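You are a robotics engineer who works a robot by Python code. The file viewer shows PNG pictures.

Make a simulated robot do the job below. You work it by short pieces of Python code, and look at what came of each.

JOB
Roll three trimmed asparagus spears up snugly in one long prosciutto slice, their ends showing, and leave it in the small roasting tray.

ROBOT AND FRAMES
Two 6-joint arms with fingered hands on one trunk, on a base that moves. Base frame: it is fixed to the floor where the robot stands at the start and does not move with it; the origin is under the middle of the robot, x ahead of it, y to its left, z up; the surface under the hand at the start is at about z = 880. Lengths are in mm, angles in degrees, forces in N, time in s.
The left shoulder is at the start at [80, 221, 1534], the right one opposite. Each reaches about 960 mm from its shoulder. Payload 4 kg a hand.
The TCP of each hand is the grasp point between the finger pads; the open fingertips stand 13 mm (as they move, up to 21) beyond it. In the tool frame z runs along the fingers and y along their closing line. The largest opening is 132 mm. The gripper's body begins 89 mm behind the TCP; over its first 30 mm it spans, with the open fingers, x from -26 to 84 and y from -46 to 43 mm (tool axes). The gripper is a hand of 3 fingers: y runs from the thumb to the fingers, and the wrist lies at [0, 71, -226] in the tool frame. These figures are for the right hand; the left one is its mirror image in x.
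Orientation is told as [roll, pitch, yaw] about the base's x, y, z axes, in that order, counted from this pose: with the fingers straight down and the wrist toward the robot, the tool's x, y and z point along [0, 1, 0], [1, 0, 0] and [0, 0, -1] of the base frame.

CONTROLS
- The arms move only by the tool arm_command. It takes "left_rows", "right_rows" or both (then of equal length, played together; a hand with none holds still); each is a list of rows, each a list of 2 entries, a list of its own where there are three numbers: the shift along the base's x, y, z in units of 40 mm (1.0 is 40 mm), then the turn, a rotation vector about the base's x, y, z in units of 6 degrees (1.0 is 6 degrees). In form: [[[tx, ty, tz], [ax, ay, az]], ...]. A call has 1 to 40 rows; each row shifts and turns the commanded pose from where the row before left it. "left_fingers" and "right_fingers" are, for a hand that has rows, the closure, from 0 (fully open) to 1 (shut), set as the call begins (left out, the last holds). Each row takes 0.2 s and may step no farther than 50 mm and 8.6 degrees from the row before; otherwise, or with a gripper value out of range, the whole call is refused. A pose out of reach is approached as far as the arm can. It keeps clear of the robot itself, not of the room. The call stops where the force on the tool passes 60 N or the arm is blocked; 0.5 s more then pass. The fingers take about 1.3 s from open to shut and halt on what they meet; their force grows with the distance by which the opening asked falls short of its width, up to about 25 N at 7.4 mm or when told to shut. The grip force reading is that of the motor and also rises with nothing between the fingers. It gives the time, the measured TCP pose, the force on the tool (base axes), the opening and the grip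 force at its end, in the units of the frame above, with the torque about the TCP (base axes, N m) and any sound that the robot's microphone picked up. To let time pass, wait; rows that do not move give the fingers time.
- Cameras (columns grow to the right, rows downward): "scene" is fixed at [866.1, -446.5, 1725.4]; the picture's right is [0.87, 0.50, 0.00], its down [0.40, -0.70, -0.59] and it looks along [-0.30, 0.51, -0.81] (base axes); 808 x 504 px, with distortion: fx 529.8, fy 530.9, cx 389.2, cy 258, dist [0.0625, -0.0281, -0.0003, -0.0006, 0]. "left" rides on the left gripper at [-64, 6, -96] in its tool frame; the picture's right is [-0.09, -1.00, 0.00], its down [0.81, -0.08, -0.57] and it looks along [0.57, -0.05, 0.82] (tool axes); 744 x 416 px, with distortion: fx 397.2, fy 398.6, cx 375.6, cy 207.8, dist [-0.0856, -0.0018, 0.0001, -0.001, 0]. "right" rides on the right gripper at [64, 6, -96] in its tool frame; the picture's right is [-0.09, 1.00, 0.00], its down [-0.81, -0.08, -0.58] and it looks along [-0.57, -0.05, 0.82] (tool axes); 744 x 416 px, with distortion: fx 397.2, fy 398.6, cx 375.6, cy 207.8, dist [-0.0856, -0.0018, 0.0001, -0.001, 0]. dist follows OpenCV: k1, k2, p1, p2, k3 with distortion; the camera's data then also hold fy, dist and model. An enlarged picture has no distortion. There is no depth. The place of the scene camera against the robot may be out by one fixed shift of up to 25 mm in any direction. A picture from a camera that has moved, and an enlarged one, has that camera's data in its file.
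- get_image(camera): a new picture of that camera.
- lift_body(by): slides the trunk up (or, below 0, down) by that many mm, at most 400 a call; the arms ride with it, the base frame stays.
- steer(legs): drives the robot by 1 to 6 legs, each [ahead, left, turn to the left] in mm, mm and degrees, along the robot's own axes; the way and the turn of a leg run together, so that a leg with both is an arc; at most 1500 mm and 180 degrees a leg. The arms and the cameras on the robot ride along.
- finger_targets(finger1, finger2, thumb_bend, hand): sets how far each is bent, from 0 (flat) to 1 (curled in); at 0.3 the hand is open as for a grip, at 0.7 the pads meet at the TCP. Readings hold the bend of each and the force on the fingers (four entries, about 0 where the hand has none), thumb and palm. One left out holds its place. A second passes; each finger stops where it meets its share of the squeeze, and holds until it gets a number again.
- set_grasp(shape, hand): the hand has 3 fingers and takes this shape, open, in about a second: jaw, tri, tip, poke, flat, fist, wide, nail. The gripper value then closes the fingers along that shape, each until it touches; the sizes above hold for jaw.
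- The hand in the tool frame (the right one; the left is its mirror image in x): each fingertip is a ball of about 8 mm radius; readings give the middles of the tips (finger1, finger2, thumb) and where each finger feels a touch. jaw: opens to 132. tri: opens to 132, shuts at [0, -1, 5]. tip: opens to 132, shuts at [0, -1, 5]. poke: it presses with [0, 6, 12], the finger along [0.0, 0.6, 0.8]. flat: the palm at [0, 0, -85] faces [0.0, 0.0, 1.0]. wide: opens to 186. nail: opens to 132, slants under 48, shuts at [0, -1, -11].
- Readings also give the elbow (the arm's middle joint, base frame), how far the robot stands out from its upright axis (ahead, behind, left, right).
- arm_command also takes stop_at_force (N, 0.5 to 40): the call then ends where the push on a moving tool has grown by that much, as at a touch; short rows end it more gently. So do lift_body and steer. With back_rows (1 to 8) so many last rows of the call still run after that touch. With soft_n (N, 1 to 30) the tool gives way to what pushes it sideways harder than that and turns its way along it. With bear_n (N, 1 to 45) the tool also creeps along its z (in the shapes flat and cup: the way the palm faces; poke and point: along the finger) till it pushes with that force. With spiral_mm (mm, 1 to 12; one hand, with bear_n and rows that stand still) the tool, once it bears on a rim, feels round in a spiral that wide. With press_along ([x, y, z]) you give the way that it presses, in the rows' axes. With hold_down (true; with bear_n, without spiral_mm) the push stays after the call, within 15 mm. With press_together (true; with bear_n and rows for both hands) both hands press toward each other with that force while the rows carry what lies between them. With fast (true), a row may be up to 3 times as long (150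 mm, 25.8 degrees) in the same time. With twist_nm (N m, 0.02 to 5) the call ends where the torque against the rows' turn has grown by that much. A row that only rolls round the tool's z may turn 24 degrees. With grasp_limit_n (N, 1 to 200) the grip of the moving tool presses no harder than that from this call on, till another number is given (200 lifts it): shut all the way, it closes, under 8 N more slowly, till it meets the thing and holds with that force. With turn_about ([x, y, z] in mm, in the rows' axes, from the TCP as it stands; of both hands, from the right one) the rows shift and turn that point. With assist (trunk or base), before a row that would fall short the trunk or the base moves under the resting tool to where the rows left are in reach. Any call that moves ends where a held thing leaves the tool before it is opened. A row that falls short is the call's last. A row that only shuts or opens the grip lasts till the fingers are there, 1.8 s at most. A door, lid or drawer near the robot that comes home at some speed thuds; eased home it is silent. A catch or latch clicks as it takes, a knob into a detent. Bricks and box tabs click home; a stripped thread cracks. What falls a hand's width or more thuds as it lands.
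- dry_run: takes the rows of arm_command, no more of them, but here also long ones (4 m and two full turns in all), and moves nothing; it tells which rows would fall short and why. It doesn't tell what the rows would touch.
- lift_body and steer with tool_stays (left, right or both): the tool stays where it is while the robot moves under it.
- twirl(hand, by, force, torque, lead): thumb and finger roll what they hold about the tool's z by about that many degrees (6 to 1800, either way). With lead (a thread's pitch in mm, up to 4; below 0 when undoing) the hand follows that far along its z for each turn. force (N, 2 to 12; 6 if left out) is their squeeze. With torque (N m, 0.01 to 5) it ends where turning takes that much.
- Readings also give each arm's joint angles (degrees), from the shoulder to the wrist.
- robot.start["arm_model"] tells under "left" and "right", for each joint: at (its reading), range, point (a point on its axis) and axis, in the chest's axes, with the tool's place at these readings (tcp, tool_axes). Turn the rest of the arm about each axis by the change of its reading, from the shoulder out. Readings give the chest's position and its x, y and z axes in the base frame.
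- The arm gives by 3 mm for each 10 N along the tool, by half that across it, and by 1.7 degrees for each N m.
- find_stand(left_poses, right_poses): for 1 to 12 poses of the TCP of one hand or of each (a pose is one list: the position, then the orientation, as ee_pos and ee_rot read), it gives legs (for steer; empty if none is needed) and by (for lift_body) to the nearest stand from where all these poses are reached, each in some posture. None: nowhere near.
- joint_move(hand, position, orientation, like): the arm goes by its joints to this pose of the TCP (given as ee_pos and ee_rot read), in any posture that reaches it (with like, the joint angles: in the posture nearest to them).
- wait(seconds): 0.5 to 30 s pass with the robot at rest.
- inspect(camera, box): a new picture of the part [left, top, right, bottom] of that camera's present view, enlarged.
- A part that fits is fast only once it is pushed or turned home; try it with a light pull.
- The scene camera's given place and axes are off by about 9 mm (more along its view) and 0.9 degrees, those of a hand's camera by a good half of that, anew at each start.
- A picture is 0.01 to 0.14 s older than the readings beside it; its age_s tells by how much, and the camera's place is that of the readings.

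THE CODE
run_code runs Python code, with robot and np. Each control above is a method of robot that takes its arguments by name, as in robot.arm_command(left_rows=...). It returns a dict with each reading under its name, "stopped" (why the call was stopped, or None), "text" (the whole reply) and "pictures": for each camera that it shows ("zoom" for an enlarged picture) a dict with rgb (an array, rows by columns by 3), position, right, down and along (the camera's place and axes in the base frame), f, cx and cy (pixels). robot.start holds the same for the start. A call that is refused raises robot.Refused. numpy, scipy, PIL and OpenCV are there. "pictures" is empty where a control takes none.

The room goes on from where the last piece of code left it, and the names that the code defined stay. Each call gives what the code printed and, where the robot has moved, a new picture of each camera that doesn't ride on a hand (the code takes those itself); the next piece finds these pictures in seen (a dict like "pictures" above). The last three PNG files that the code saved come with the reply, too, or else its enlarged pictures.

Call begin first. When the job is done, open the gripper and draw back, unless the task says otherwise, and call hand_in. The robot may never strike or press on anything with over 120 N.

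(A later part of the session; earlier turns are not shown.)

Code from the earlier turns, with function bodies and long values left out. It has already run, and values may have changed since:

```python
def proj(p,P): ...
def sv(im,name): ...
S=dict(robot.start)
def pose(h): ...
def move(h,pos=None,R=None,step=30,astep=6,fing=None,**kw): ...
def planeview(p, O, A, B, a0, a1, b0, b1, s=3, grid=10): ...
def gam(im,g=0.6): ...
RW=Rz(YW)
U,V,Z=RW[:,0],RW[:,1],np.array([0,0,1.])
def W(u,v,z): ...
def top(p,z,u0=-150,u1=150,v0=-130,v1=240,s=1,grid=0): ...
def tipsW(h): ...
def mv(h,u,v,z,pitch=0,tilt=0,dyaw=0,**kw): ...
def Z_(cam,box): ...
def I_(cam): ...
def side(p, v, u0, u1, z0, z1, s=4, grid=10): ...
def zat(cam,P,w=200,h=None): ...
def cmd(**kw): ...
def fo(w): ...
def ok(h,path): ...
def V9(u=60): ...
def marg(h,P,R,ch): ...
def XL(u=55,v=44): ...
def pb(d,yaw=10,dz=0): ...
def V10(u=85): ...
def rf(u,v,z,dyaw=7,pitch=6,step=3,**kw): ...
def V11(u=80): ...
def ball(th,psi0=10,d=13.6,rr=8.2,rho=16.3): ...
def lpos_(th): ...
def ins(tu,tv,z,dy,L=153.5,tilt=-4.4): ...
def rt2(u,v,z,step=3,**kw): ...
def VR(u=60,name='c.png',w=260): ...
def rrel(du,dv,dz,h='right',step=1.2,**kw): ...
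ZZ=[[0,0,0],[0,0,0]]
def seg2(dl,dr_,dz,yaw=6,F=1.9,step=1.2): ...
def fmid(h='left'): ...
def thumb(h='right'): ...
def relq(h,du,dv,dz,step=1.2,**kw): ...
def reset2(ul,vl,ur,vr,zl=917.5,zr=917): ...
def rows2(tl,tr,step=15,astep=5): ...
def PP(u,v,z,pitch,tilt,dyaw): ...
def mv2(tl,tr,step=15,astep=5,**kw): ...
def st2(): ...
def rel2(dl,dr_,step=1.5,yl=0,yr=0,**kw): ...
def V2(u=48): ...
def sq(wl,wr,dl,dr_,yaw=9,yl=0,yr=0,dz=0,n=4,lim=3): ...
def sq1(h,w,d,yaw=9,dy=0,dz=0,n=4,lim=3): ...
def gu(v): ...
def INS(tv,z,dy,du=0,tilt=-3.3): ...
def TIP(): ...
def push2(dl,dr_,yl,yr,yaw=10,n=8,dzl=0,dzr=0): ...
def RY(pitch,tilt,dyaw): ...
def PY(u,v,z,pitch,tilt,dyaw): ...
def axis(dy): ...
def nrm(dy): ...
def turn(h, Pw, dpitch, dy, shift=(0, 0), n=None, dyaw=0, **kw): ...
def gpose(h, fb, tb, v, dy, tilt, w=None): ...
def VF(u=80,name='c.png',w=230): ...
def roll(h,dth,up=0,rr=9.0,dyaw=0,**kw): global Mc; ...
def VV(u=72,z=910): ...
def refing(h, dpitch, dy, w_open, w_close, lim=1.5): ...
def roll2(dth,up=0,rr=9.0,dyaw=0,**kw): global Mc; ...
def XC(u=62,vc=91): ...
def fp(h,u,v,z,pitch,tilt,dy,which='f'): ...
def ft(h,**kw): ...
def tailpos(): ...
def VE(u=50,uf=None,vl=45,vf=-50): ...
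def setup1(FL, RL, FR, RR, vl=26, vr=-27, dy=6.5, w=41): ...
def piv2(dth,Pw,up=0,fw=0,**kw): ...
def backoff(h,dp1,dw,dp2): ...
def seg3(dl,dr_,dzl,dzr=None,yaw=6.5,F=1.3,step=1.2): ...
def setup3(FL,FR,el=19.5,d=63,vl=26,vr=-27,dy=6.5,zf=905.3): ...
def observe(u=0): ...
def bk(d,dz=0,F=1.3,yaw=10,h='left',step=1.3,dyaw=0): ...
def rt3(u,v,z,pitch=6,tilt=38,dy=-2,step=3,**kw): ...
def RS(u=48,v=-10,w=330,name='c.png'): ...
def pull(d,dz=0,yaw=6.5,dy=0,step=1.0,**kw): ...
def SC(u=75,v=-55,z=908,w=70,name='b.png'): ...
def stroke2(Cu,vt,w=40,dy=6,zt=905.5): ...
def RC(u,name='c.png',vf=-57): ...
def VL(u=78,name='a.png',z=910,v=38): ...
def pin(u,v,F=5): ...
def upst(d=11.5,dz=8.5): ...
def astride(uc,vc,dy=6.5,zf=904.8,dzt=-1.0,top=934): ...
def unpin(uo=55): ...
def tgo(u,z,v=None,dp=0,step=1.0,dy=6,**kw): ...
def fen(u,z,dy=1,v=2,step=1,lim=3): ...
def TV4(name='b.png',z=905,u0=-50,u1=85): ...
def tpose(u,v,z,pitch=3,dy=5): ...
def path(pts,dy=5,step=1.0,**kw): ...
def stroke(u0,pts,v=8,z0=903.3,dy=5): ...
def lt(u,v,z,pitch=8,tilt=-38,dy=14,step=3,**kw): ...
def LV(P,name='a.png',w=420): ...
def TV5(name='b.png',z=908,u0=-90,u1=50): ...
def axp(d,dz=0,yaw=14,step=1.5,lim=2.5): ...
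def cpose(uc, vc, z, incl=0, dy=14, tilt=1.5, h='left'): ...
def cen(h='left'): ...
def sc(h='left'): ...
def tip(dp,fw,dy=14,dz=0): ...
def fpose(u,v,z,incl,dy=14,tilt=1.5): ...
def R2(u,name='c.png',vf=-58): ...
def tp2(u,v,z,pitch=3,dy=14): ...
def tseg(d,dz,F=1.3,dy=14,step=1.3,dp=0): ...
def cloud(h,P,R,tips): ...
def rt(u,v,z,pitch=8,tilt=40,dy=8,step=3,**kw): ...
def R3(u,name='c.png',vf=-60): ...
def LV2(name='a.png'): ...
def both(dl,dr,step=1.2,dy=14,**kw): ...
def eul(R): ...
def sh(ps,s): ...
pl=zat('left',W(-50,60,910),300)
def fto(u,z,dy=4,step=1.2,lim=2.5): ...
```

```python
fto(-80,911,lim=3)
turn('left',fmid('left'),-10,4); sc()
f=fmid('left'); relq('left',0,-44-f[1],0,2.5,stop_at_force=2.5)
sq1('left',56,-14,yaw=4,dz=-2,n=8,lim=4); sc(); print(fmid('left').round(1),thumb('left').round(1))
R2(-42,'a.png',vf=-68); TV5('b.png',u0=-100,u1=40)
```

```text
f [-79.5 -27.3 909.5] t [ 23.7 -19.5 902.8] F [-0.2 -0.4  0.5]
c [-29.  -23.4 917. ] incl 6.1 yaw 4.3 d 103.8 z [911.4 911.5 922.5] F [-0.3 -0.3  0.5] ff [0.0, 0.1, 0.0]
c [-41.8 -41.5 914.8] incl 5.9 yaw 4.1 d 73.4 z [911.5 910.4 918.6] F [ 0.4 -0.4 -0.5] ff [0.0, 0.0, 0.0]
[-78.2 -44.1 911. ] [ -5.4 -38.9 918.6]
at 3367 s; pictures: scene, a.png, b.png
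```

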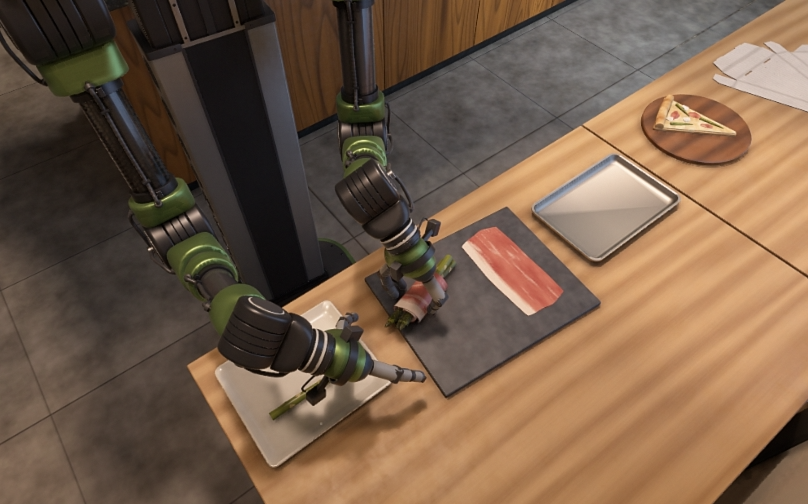

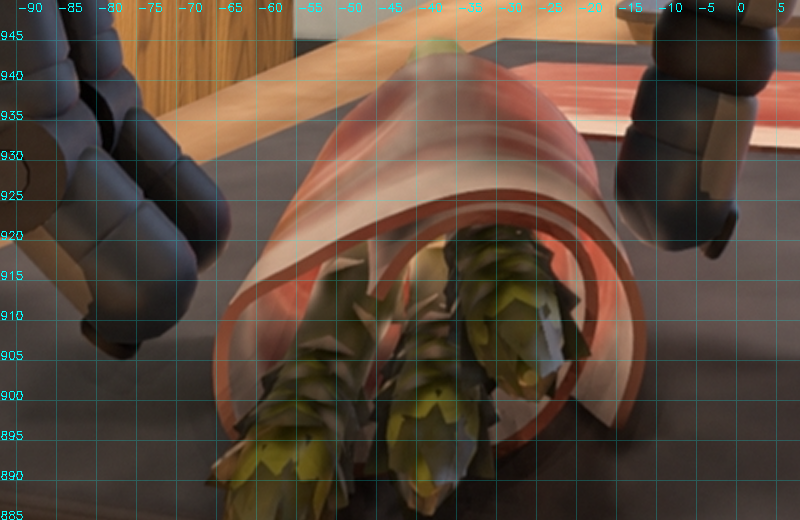

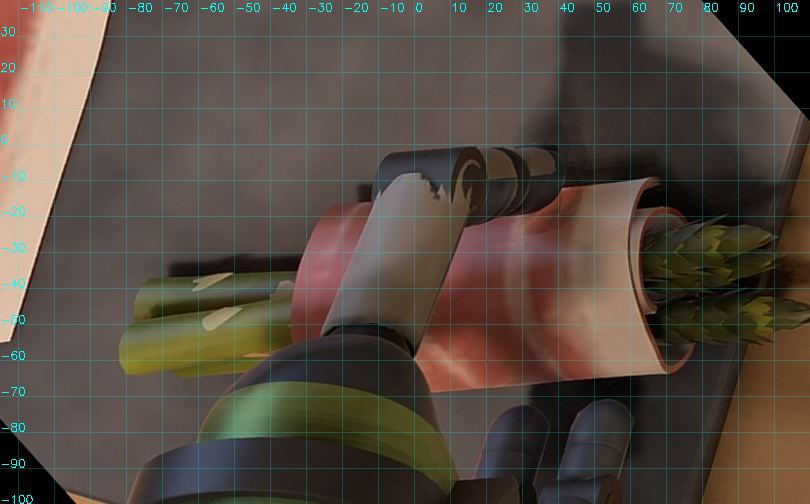

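```python
turn('left',thumb('left'),-3.2,4); f=fmid('left'); relq('left',0,0,904.6-f[2],1.0,stop_at_force=2.5); sc()
sq1('left',42,-4.5,yaw=4,dz=-0.5,n=8,lim=4); sc(); print(fmid('left').round(1),thumb('left').round(1))
R2(-42,'a.png',vf=-68)
sq1('left',32,-4.5,yaw=4,dz=1.0,n=7,lim=3); sc(); print(fmid('left').round(1),thumb('left').round(1))
R2(-42,'c.png',vf=-68); TV5('b.png',u0=-100,u1=40)
```

```text
c [-41.4 -41.6 909.7] incl 9.0 yaw 4.0 d 73.4 z [904.6 903.3 915.5] F [-0.3 -0.5 -0.2] ff [0.0, 0.1, 0.1]
c [-46.  -40.1 908.4] incl 9.0 yaw 3.6 d 53.4 z [904.5 904.  912.6] F [-0.  -0.9 -0.1] ff [0.1, 0.0, 0.1]
[-72.3 -41.7 904.2] [-19.7 -38.4 912.6]
c [-50.8 -41.  910.1] incl 8.3 yaw 4.0 d 47.3 z [907.2 906.1 913.5] F [ 0.1 -0.4  0.8] ff [0.0, 0.0, 0.0]
[-74.1 -42.6 906.6] [-27.5 -39.4 913.5]
at 3374 s; pictures: scene, a.png, c.png, b.png
```

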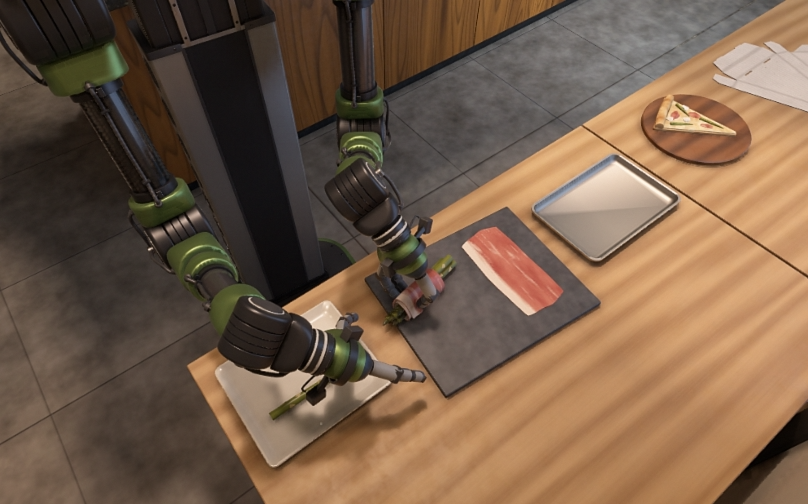

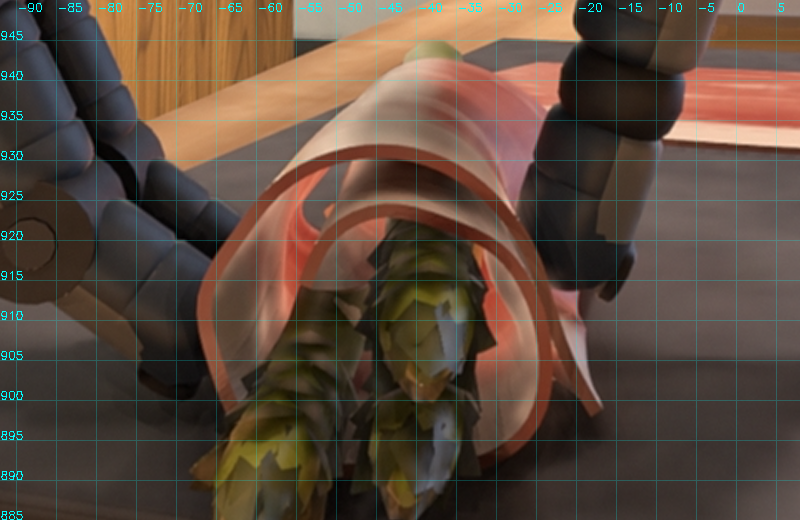

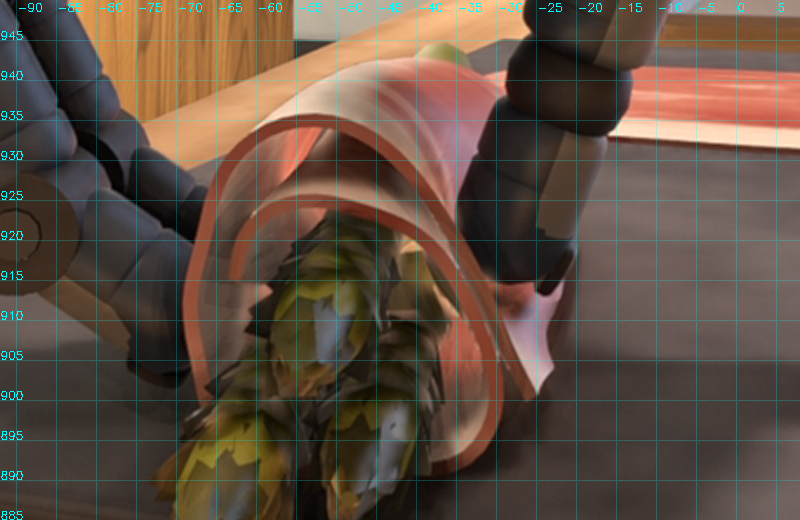

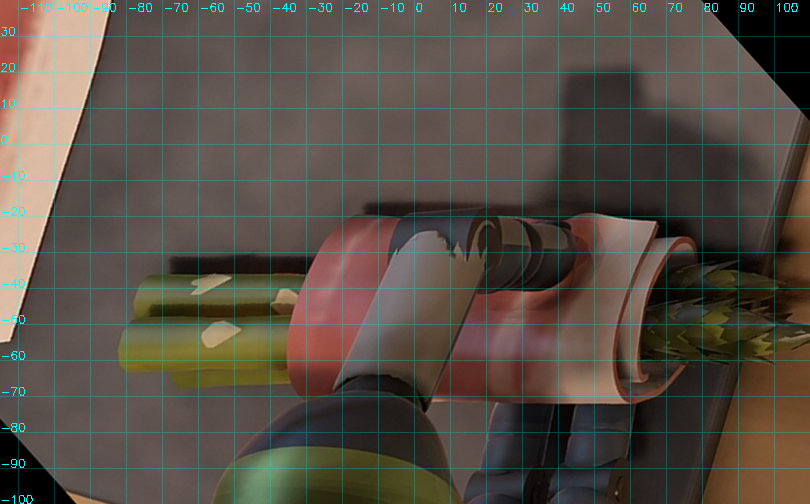

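```python
turn('left',fmid('left'),9,4,shift=(1.5,0),n=8); sc(); print(fmid('left').round(1),thumb('left').round(1),S['left_width'])
R2(-45,'a.png',vf=-68)
sq1('left',44,2.5,yaw=4,n=6,lim=3); sc()
f=fmid('left'); relq('left',0,-29-f[1],0.5,2,stop_at_force=2.5)
turn('left',fmid('left'),-15,4); sc(); print(fmid('left').round(1),thumb('left').round(1))
R2(-45,'c.png',vf=-68); TV5('b.png',u0=-100,u1=40)
```

```text
c [-48.2 -42.1 906.4] incl -0.4 yaw 4.0 d 47.3 z [907.2 906.  906.3] F [ 0.2 -0.8  3.9] ff [0.0, 0.1, 0.0]
[-71.7 -43.7 906.6] [-24.6 -40.4 906.3] 31.8
c [-46.4 -42.  906.1] incl 1.2 yaw 4.5 d 61.5 z [905.8 905.1 906.7] F [-0.3 -0.6 -0.1] ff [0.0, 0.0, 0.0]
c [-46.7 -25.5 915.5] incl 15.8 yaw 4.7 d 62.5 z [907.4 906.5 924. ] F [-0.4 -0.2 -0.4] ff [0.1, 0.1, 0.0]
[-76.7 -28.  907. ] [-16.8 -23.  924. ]
at 3382 s; pictures: scene, a.png, c.png, b.png
```

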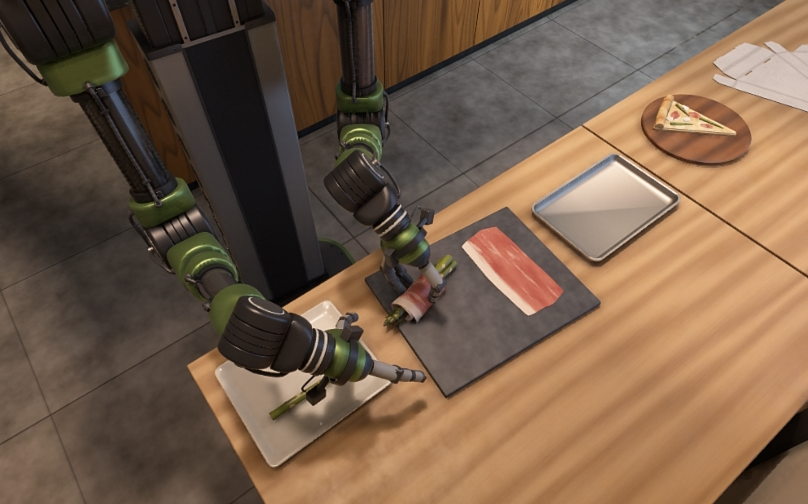

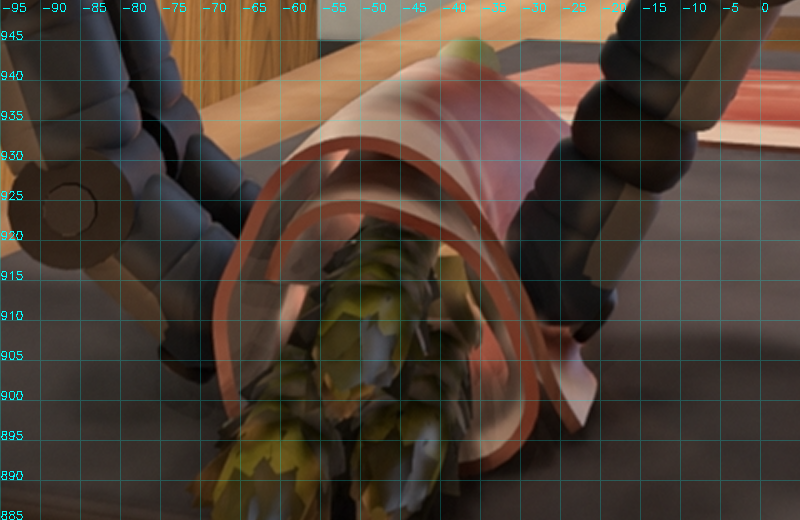

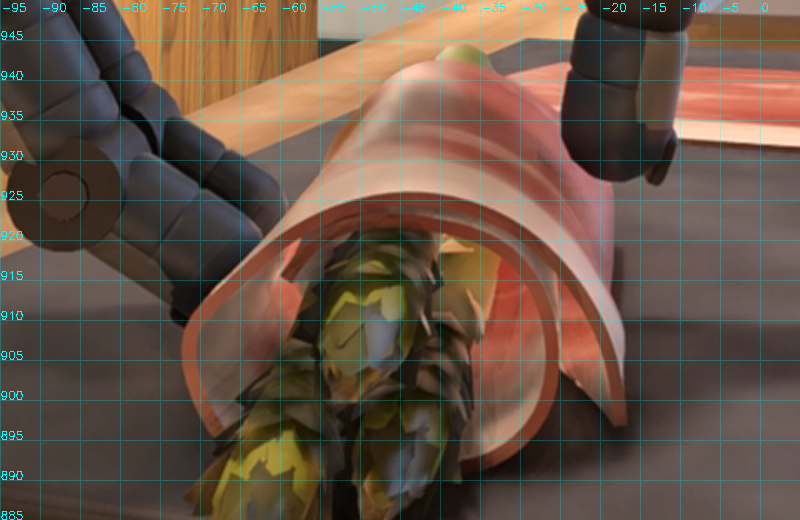

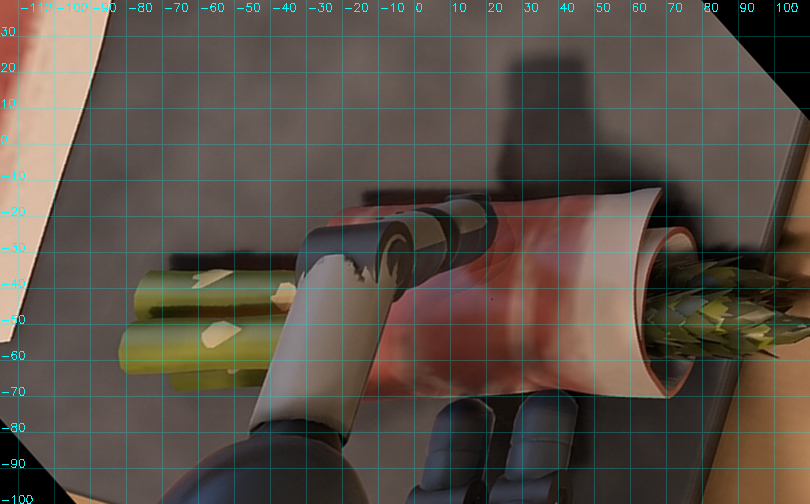

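```python
turn('left',fmid('left'),-6.5,3,dyaw=-2); 
sq1('left',29,-7.8,yaw=2,dz=-3.4,n=8,lim=3); sc(); print(fmid('left').round(1),thumb('left').round(1),S['left_width'])
R2(-48,'a.png',vf=-68)
turn('left',fmid('left'),11,2,n=9); sc(); print(fmid('left').round(1),thumb('left').round(1),S['left_width'])
R2(-48,'c.png',vf=-68); TV5('b.png',u0=-100,u1=40)
```

```text
c [-55.2 -26.6 914.8] incl 19.6 yaw 2.3 d 43.8 z [907.3 907.6 922.1] F [-0.1  0.2  0.5] ff [0.1, 0.1, 0.0]
[-75.8 -27.4 907.5] [-34.6 -25.8 922.1] 27.1
c [-54.3 -25.9 913.3] incl 10.7 yaw 2.7 d 43.1 z [909.3 909.3 917.3] F [1.4 1.  4.1] ff [0.0, 0.0, 0.0]
[-75.5 -26.9 909.3] [-33.2 -24.9 917.3] 26.9
at 3388 s; pictures: scene, a.png, c.png, b.png
```

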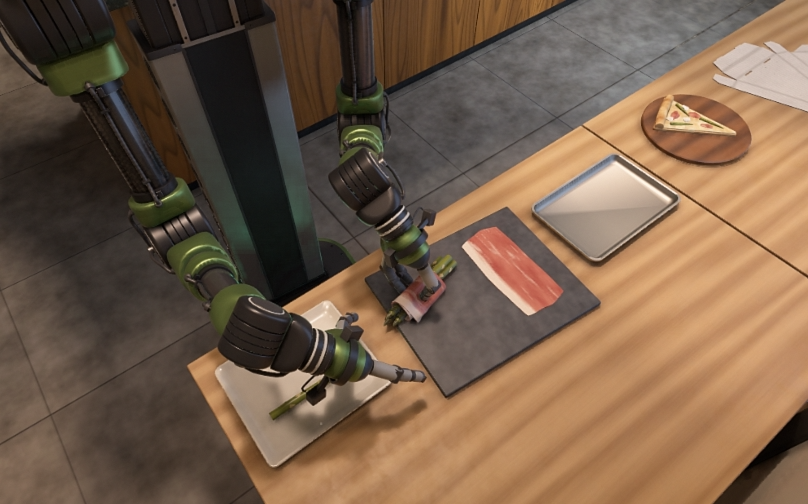

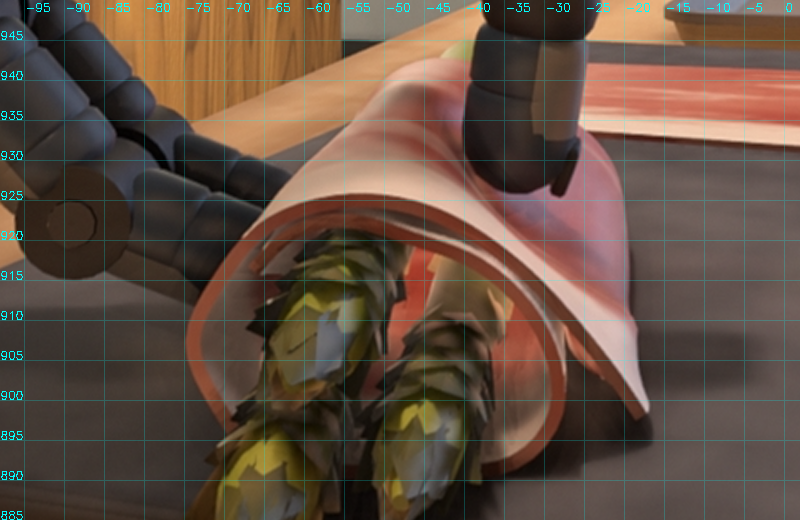

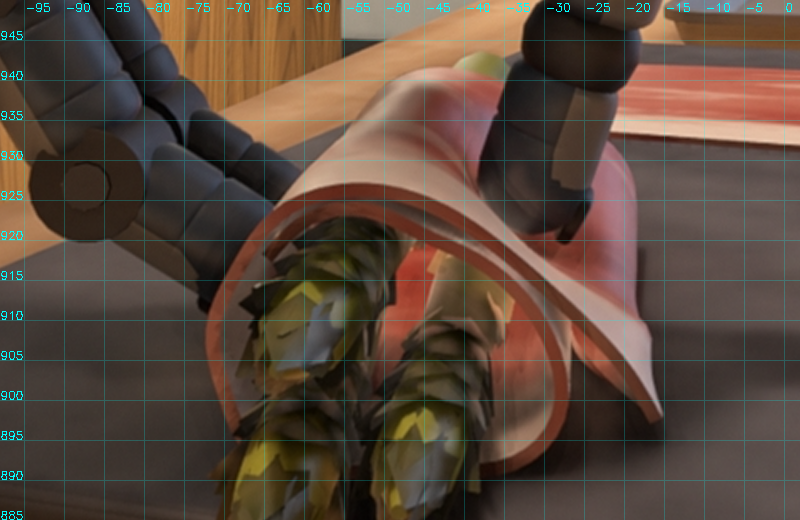

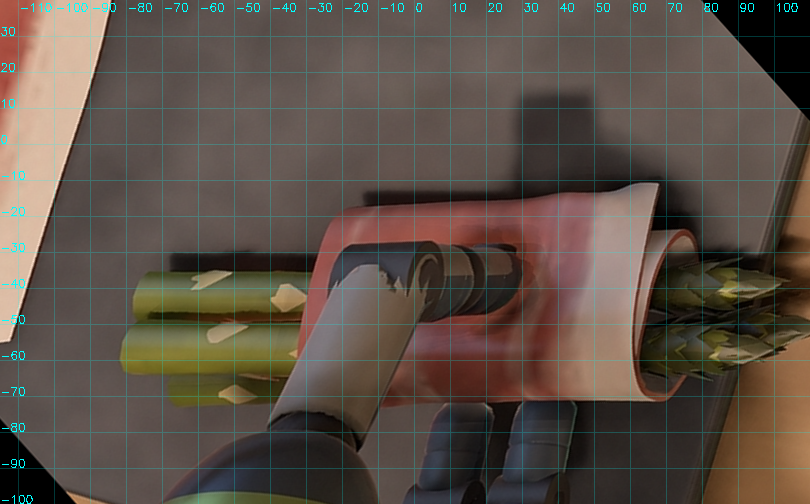

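```python
sq1('left',46,8.5,yaw=2,dz=2.5,n=6,lim=3); sc(); print(fmid('left').round(1),thumb('left').round(1))
R2(-48,'a.png',vf=-68)
f=fmid('left'); relq('left',-3,-12,914-f[2],1.5,stop_at_force=2.5)
turn('left',fmid('left'),9,2)
fto(-73,915,dy=2); sc()
R2(-48,'c.png',vf=-68); TV5('b.png',u0=-100,u1=40)
```

```text
c [-46.3 -25.5 913.4] incl 11.4 yaw 1.9 d 63.9 z [907.2 906.9 919.7] F [-0.9 -0.4  1. ] ff [0.1, 0.0, 0.1]
[-77.6 -26.5 907.1] [-15.  -24.5 919.7]
f [-73.6 -39.  915.1] t [ -9.8 -36.7 918. ] F [ 0.3 -0.1 -0.4]
c [-41.7 -37.8 916.5] incl 2.7 yaw 2.1 d 63.9 z [915.2 914.9 918. ] F [ 0.3 -0.1 -0.4] ff [0.0, 0.1, 0.1]
at 3395 s; pictures: scene, a.png, c.png, b.png
```

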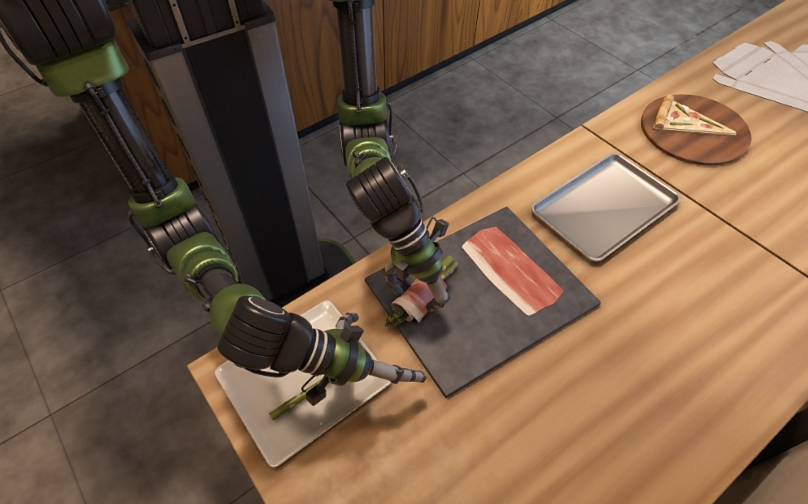

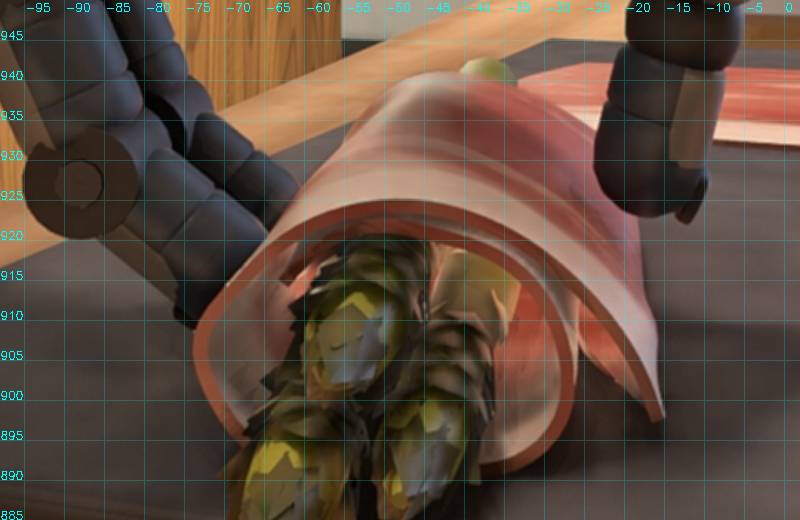

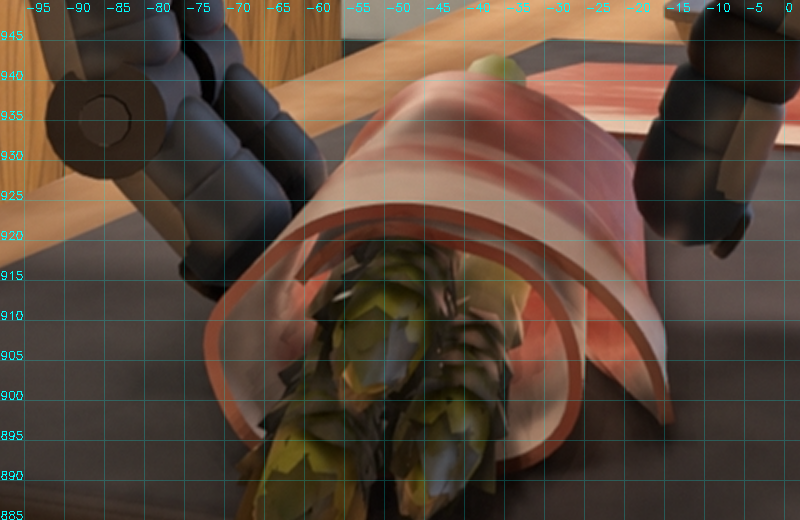

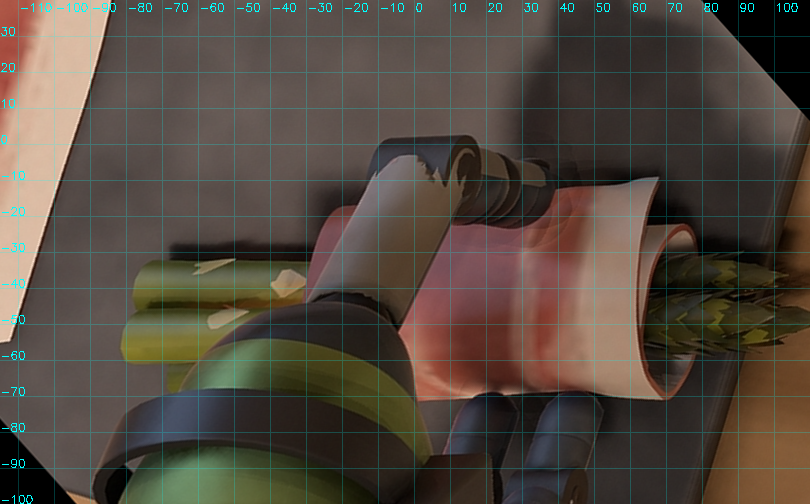

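```python
ps=Z_('scene',[380,230,620,410]); sv(top(ps,893.3,-110,220,-200,200,s=2,grid=20),'b.png')
for dy in(-8,-12,-16):
    print(dy,ok('left',[cpose(-45,-22,904,0,dy=2),cpose(120,-30,904,0,dy=dy),cpose(122,-30,914,22,dy=dy),cpose(122,-30,898,-16,dy=dy)]))
```

```text
-8 (13, 'every row is in reach')
-12 (13, 'every row is in reach')
-16 (13, 'left hand would fall short: row 13 (row 13: joint 6 at its end (1 is at the shoulder); short by 2.0 mm and 4.0 degrees; the last pose is in reach with the trunk moved by ')
at 3395 s; pictures: scene, b.png
```

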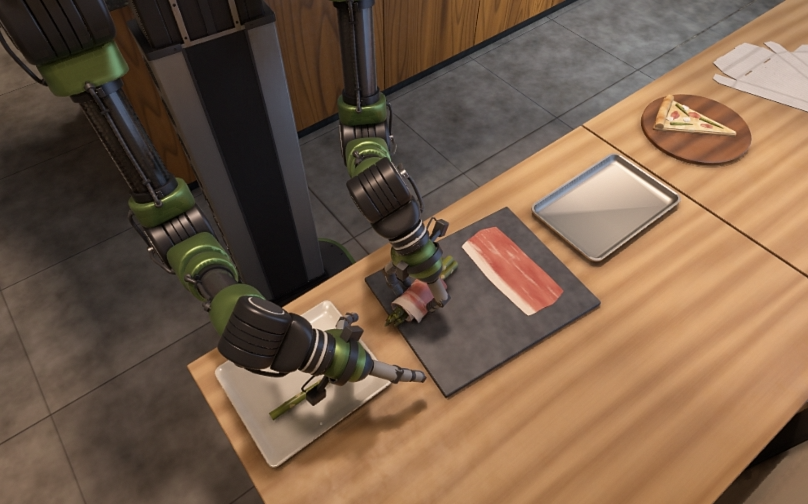

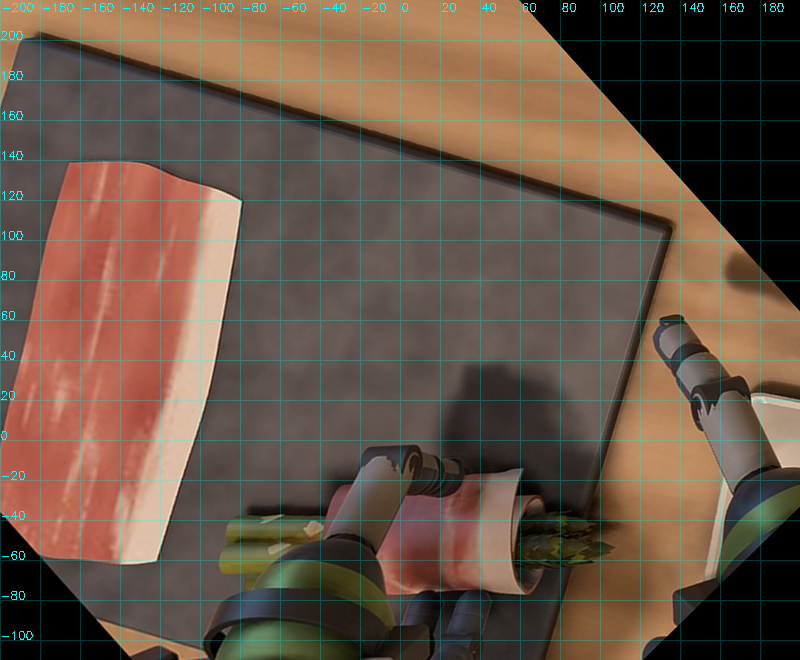

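```python
sq1('left',62,-4,yaw=2,dz=2,n=6,lim=4)
move('left',*cpose(-46,-24,916,0,dy=1),step=2.5,astep=2,stop_at_force=2.5)
move('left',*cpose(-45,-24,906.5,0,dy=1),step=1.5,astep=2,stop_at_force=2.5)
c=cen()[0]; relq('left',-45-c[0],0,904.2-c[2],0.8,stop_at_force=2.5); sc()
sq1('left',44,-3,yaw=1,n=7,lim=3); sc(); R2(-48,'a.png',vf=-68)
sq1('left',32,-2,yaw=1,n=7,lim=3); sc(); print(S['left_width'],S['left_finger_force'])
R2(-48,'c.png',vf=-68); TV5('b.png',u0=-100,u1=40)
```

```text
c [-44.6 -23.8 905.3] incl -0.4 yaw 1.6 d 78.7 z [905.9 905.2 905. ] F [0.7 0.  0.4] ff [0.0, 0.1, 0.0]
c [-47.9 -25.  905.6] incl 1.6 yaw 0.5 d 57.0 z [905.5 904.1 906.4] F [ 0.3 -1.1  0.2] ff [0.1, 0.0, 0.1]
c [-49.3 -22.5 904.8] incl 0.6 yaw 1.3 d 47.8 z [904.6 904.4 905.1] F [ 0.6 -0.4  3.2] ff [0.0, 0.0, 0.1]
32.0 1.3
at 3406 s; pictures: scene, a.png, c.png, b.png
```

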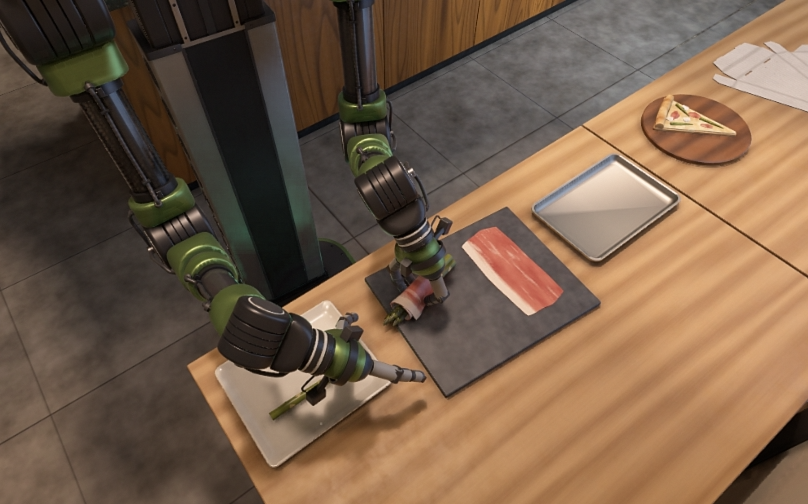

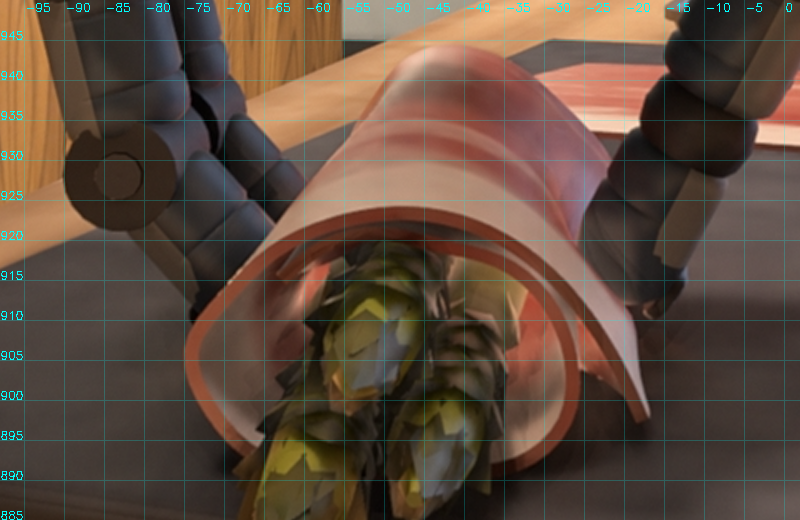

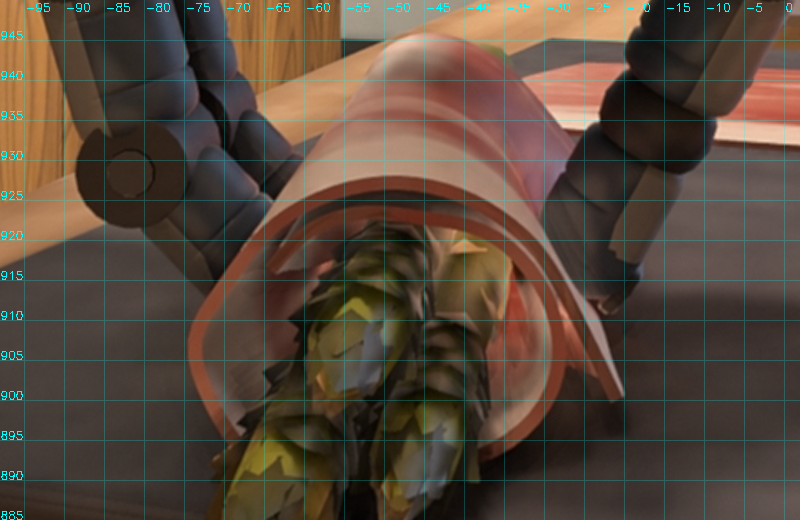

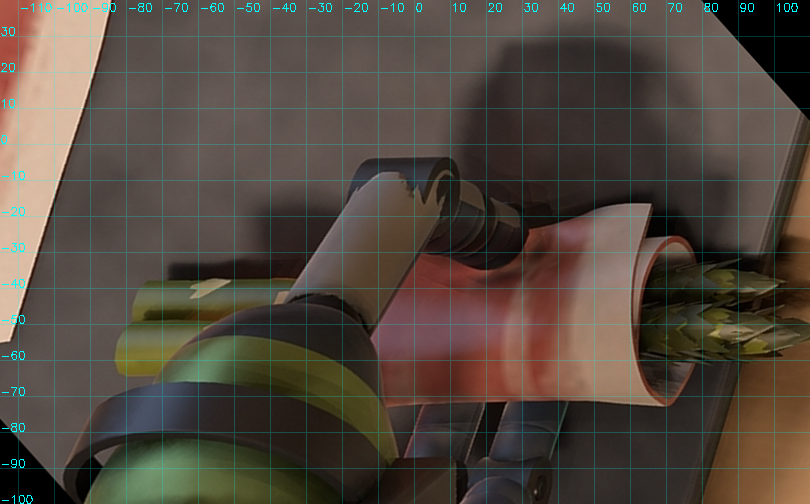

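```python
mv('right',70,-200,965,-5,41,-12); mv('right',88,-200,938,-5,41,-14)
relq('left',0,0,0.8,0.8)
def slide(du,dv,dyaw=0,dz=0,step=2.5,**kw):
    d=U*du+V*dv+Z*dz; n=max(2,int(np.ceil(np.linalg.norm(d)/step))); P,R=pose('left')
    cmd(left_rows=[[list(d/n/40),list(Z*dyaw/n/6)]]*n,turn_about=list(W(*cen()[0])-P),**kw); sc(); print('w',S['left_width'],S['left_finger_force'])
def TV6(name='b.png',z=905,uc=100,vc=-45):
    c=proj(I_('scene'),W(uc,vc,z))[0]; ps=Z_('scene',[c[0]-62,c[1]-55,c[0]+62,c[1]+55]); sv(top(ps,z,uc-75,uc+65,vc-110,vc+115,s=3.6,grid=10),name)
slide(50,-8,-5)
TV6('a.png',uc=0,vc=-30)
slide(90,-16,-10)
TV6('b.png',uc=95)
```

```text
c [ -1.3 -33.1 907.1] incl 0.3 yaw -3.5 d 48.2 z [907.  906.9 907.3] F [-0.7  0.9  2.2] ff [0.0, 0.0, 0.0]
w 31.3 0.0
c [ 89.2 -47.2 905.9] incl 0.5 yaw -13.3 d 48.2 z [905.9 905.4 906.1] F [-1.4  0.   2.1] ff [0.0, 0.1, 0.0]
w 31.3 0.7
at 3421 s; pictures: scene, a.png, b.png
```

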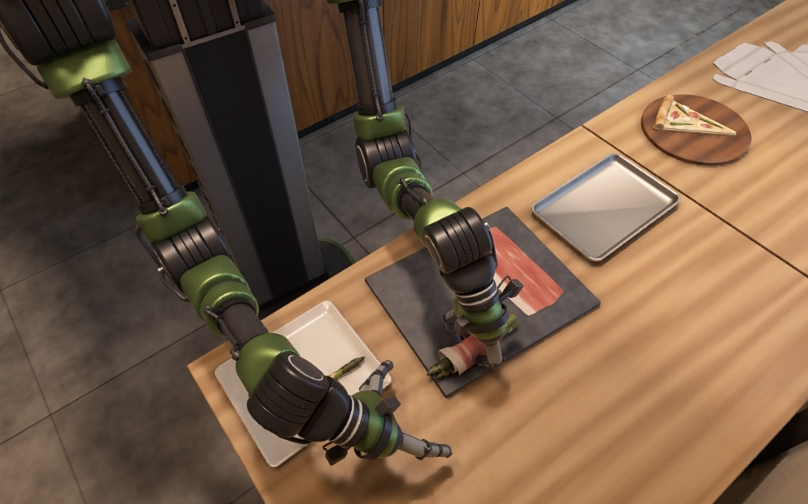

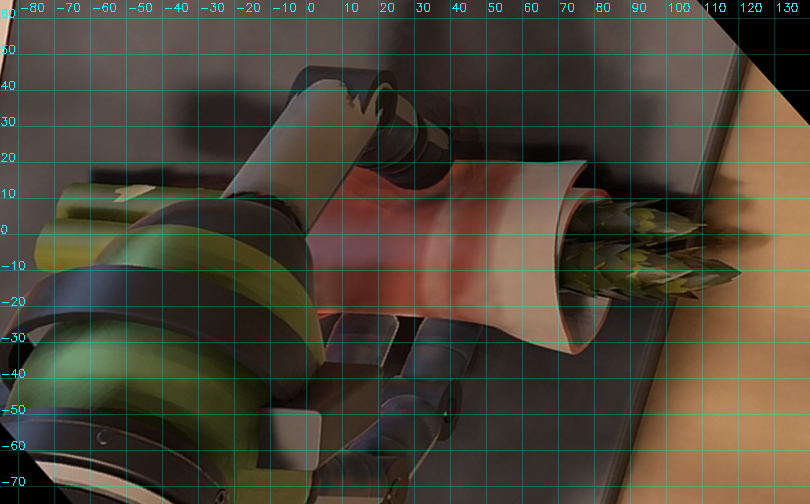

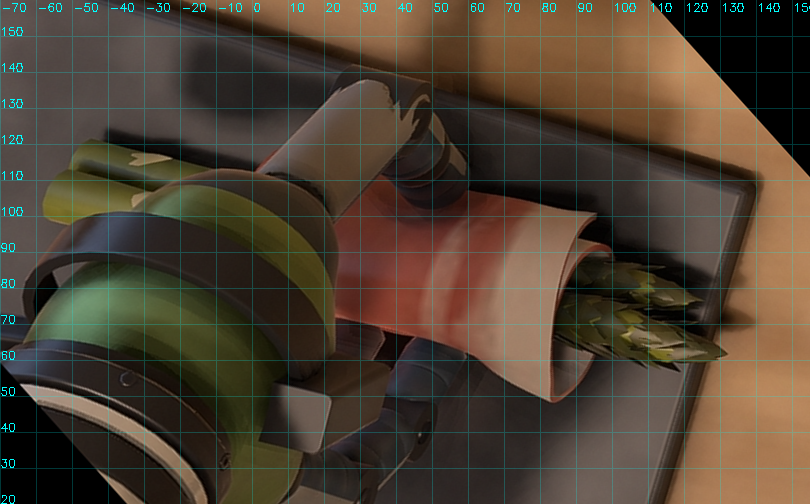

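```python
DY=-16.4; N_=nrm(DY); A_=axis(DY); E0=W(133.8,-40,0)
def toE(Pw): d=W(*Pw)-E0; return np.array([d@N_,d@A_,Pw[2]])
def R4(s,name='c.png',a=-62):
    O=E0+A_*a; pr=zat('right',O+N_*s+Z*912,320); sv(planeview(pr,O,N_,Z,s-50,s+50,878,946,s=8,grid=5),name)
def se(): 
    T=np.array([toE(t) for t in tipsW('left')]); print('f',((T[0]+T[1])/2).round(1),'t',T[2].round(1),'yaw %.1f'%cen()[2],'w',S['left_width'],'gf',S['left_finger_force'],'F',(np.array(S['left_ft_force'])@RW).round(1))
se(); R4(-35); LV2('a.png')
```

```text
f [-64.8 -20.8 905.7] t [-16.7 -18.2 906.1] yaw -13.3 w 31.3 gf 0.7 F [-1.4  0.   2.1]
at 3421 s; pictures: c.png, a.png
```

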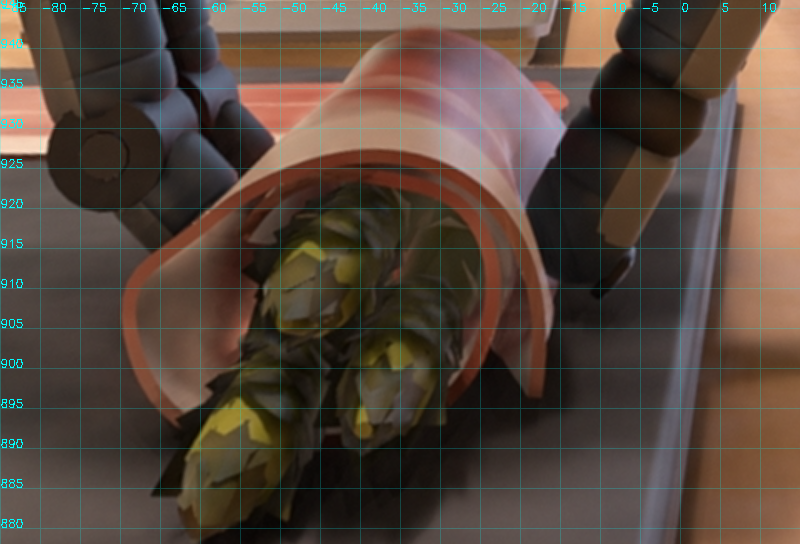

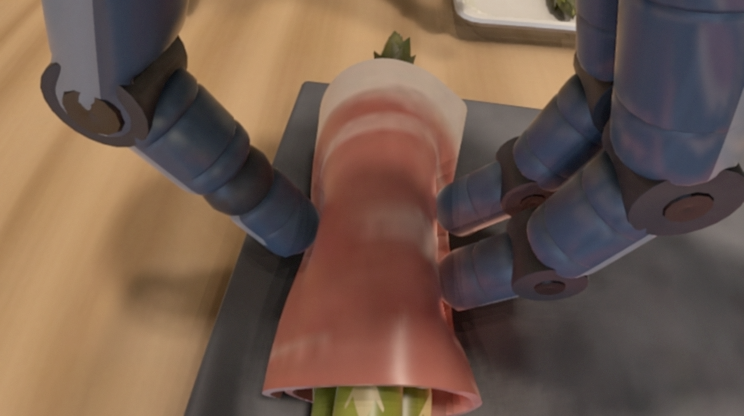

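```python
d=(N_*26.5)@RW; slide(d[0],d[1],-2.5,step=1.5); se()
R4(-12); TV6('b.png',uc=110); LV2('a.png')
```

```text
c [114.7 -53.7 905.4] incl 0.7 yaw -16.2 d 48.2 z [905.3 904.8 905.7] F [-1.8 -0.2  1.5] ff [0.1, 0.0, 0.0]
w 31.3 0.5
f [-38.5 -18.6 905.1] t [  9.7 -18.5 905.7] yaw -16.2 w 31.3 gf 0.5 F [-1.8 -0.2  1.5]
at 3425 s; pictures: scene, c.png, b.png, a.png
```

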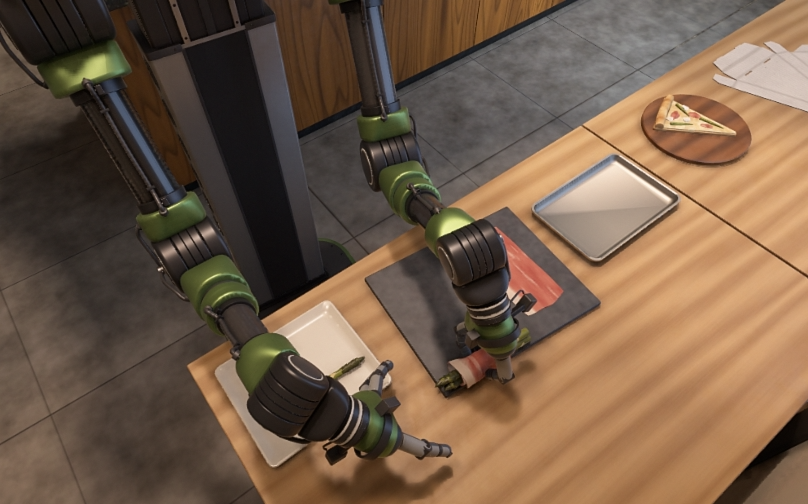

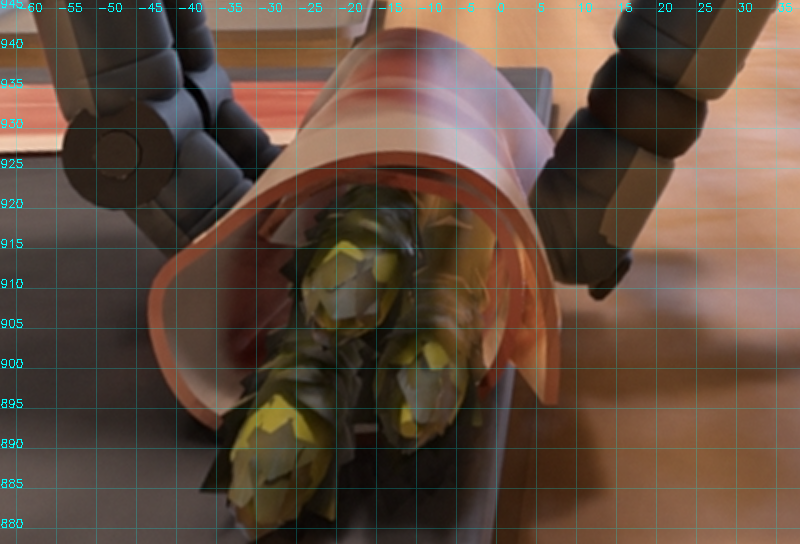

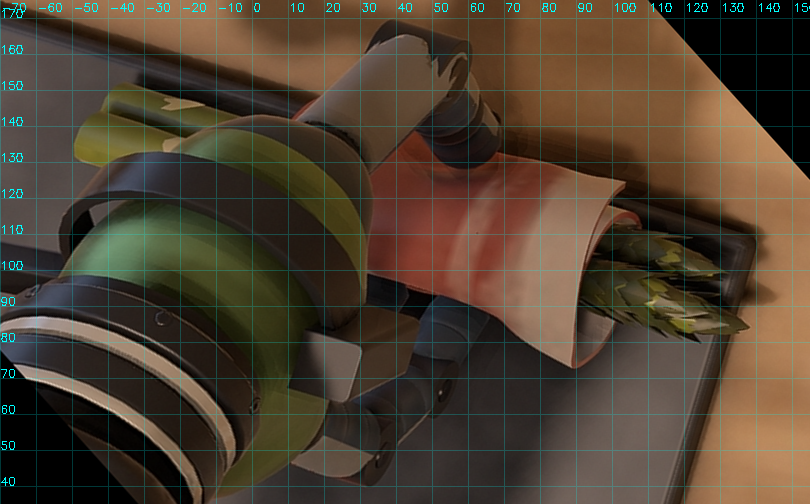

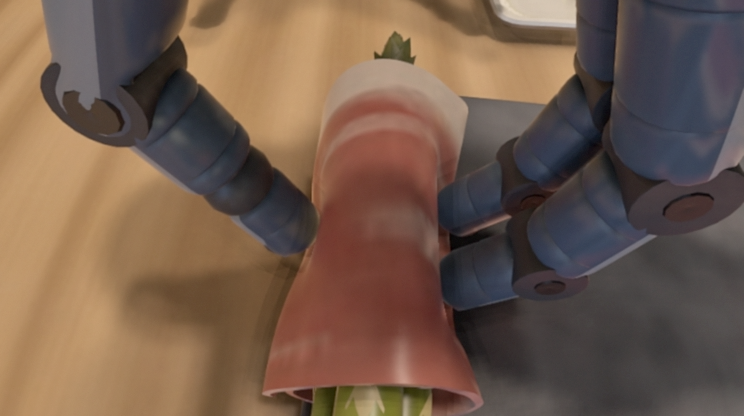

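```python
def rot(dp,frac=0.4,shift=(0,0),**kw):
    f=fmid('left'); t=thumb('left'); turn('left',f+(t-f)*frac,dp,DY,shift=shift,n=max(2,int(abs(dp)/1.3)),**kw); se()
rot(10,shift=(0.5,0)); R4(-12,'a.png')
rot(9,shift=(0.8,0)); R4(-12,'c.png'); LV2('b.png')
```

```text
f [-36.9 -18.2 908.4] t [ 10.7 -18.1 900.8] yaw -16.2 w 31.3 gf 0.5 F [-0.  -0.9  0.9]
f [-36.2 -19.3 912.8] t [  9.6 -19.2 897.8] yaw -16.2 w 31.3 gf 0.2 F [ 1.2 -0.   1. ]
at 3429 s; pictures: scene, a.png, c.png, b.png
```

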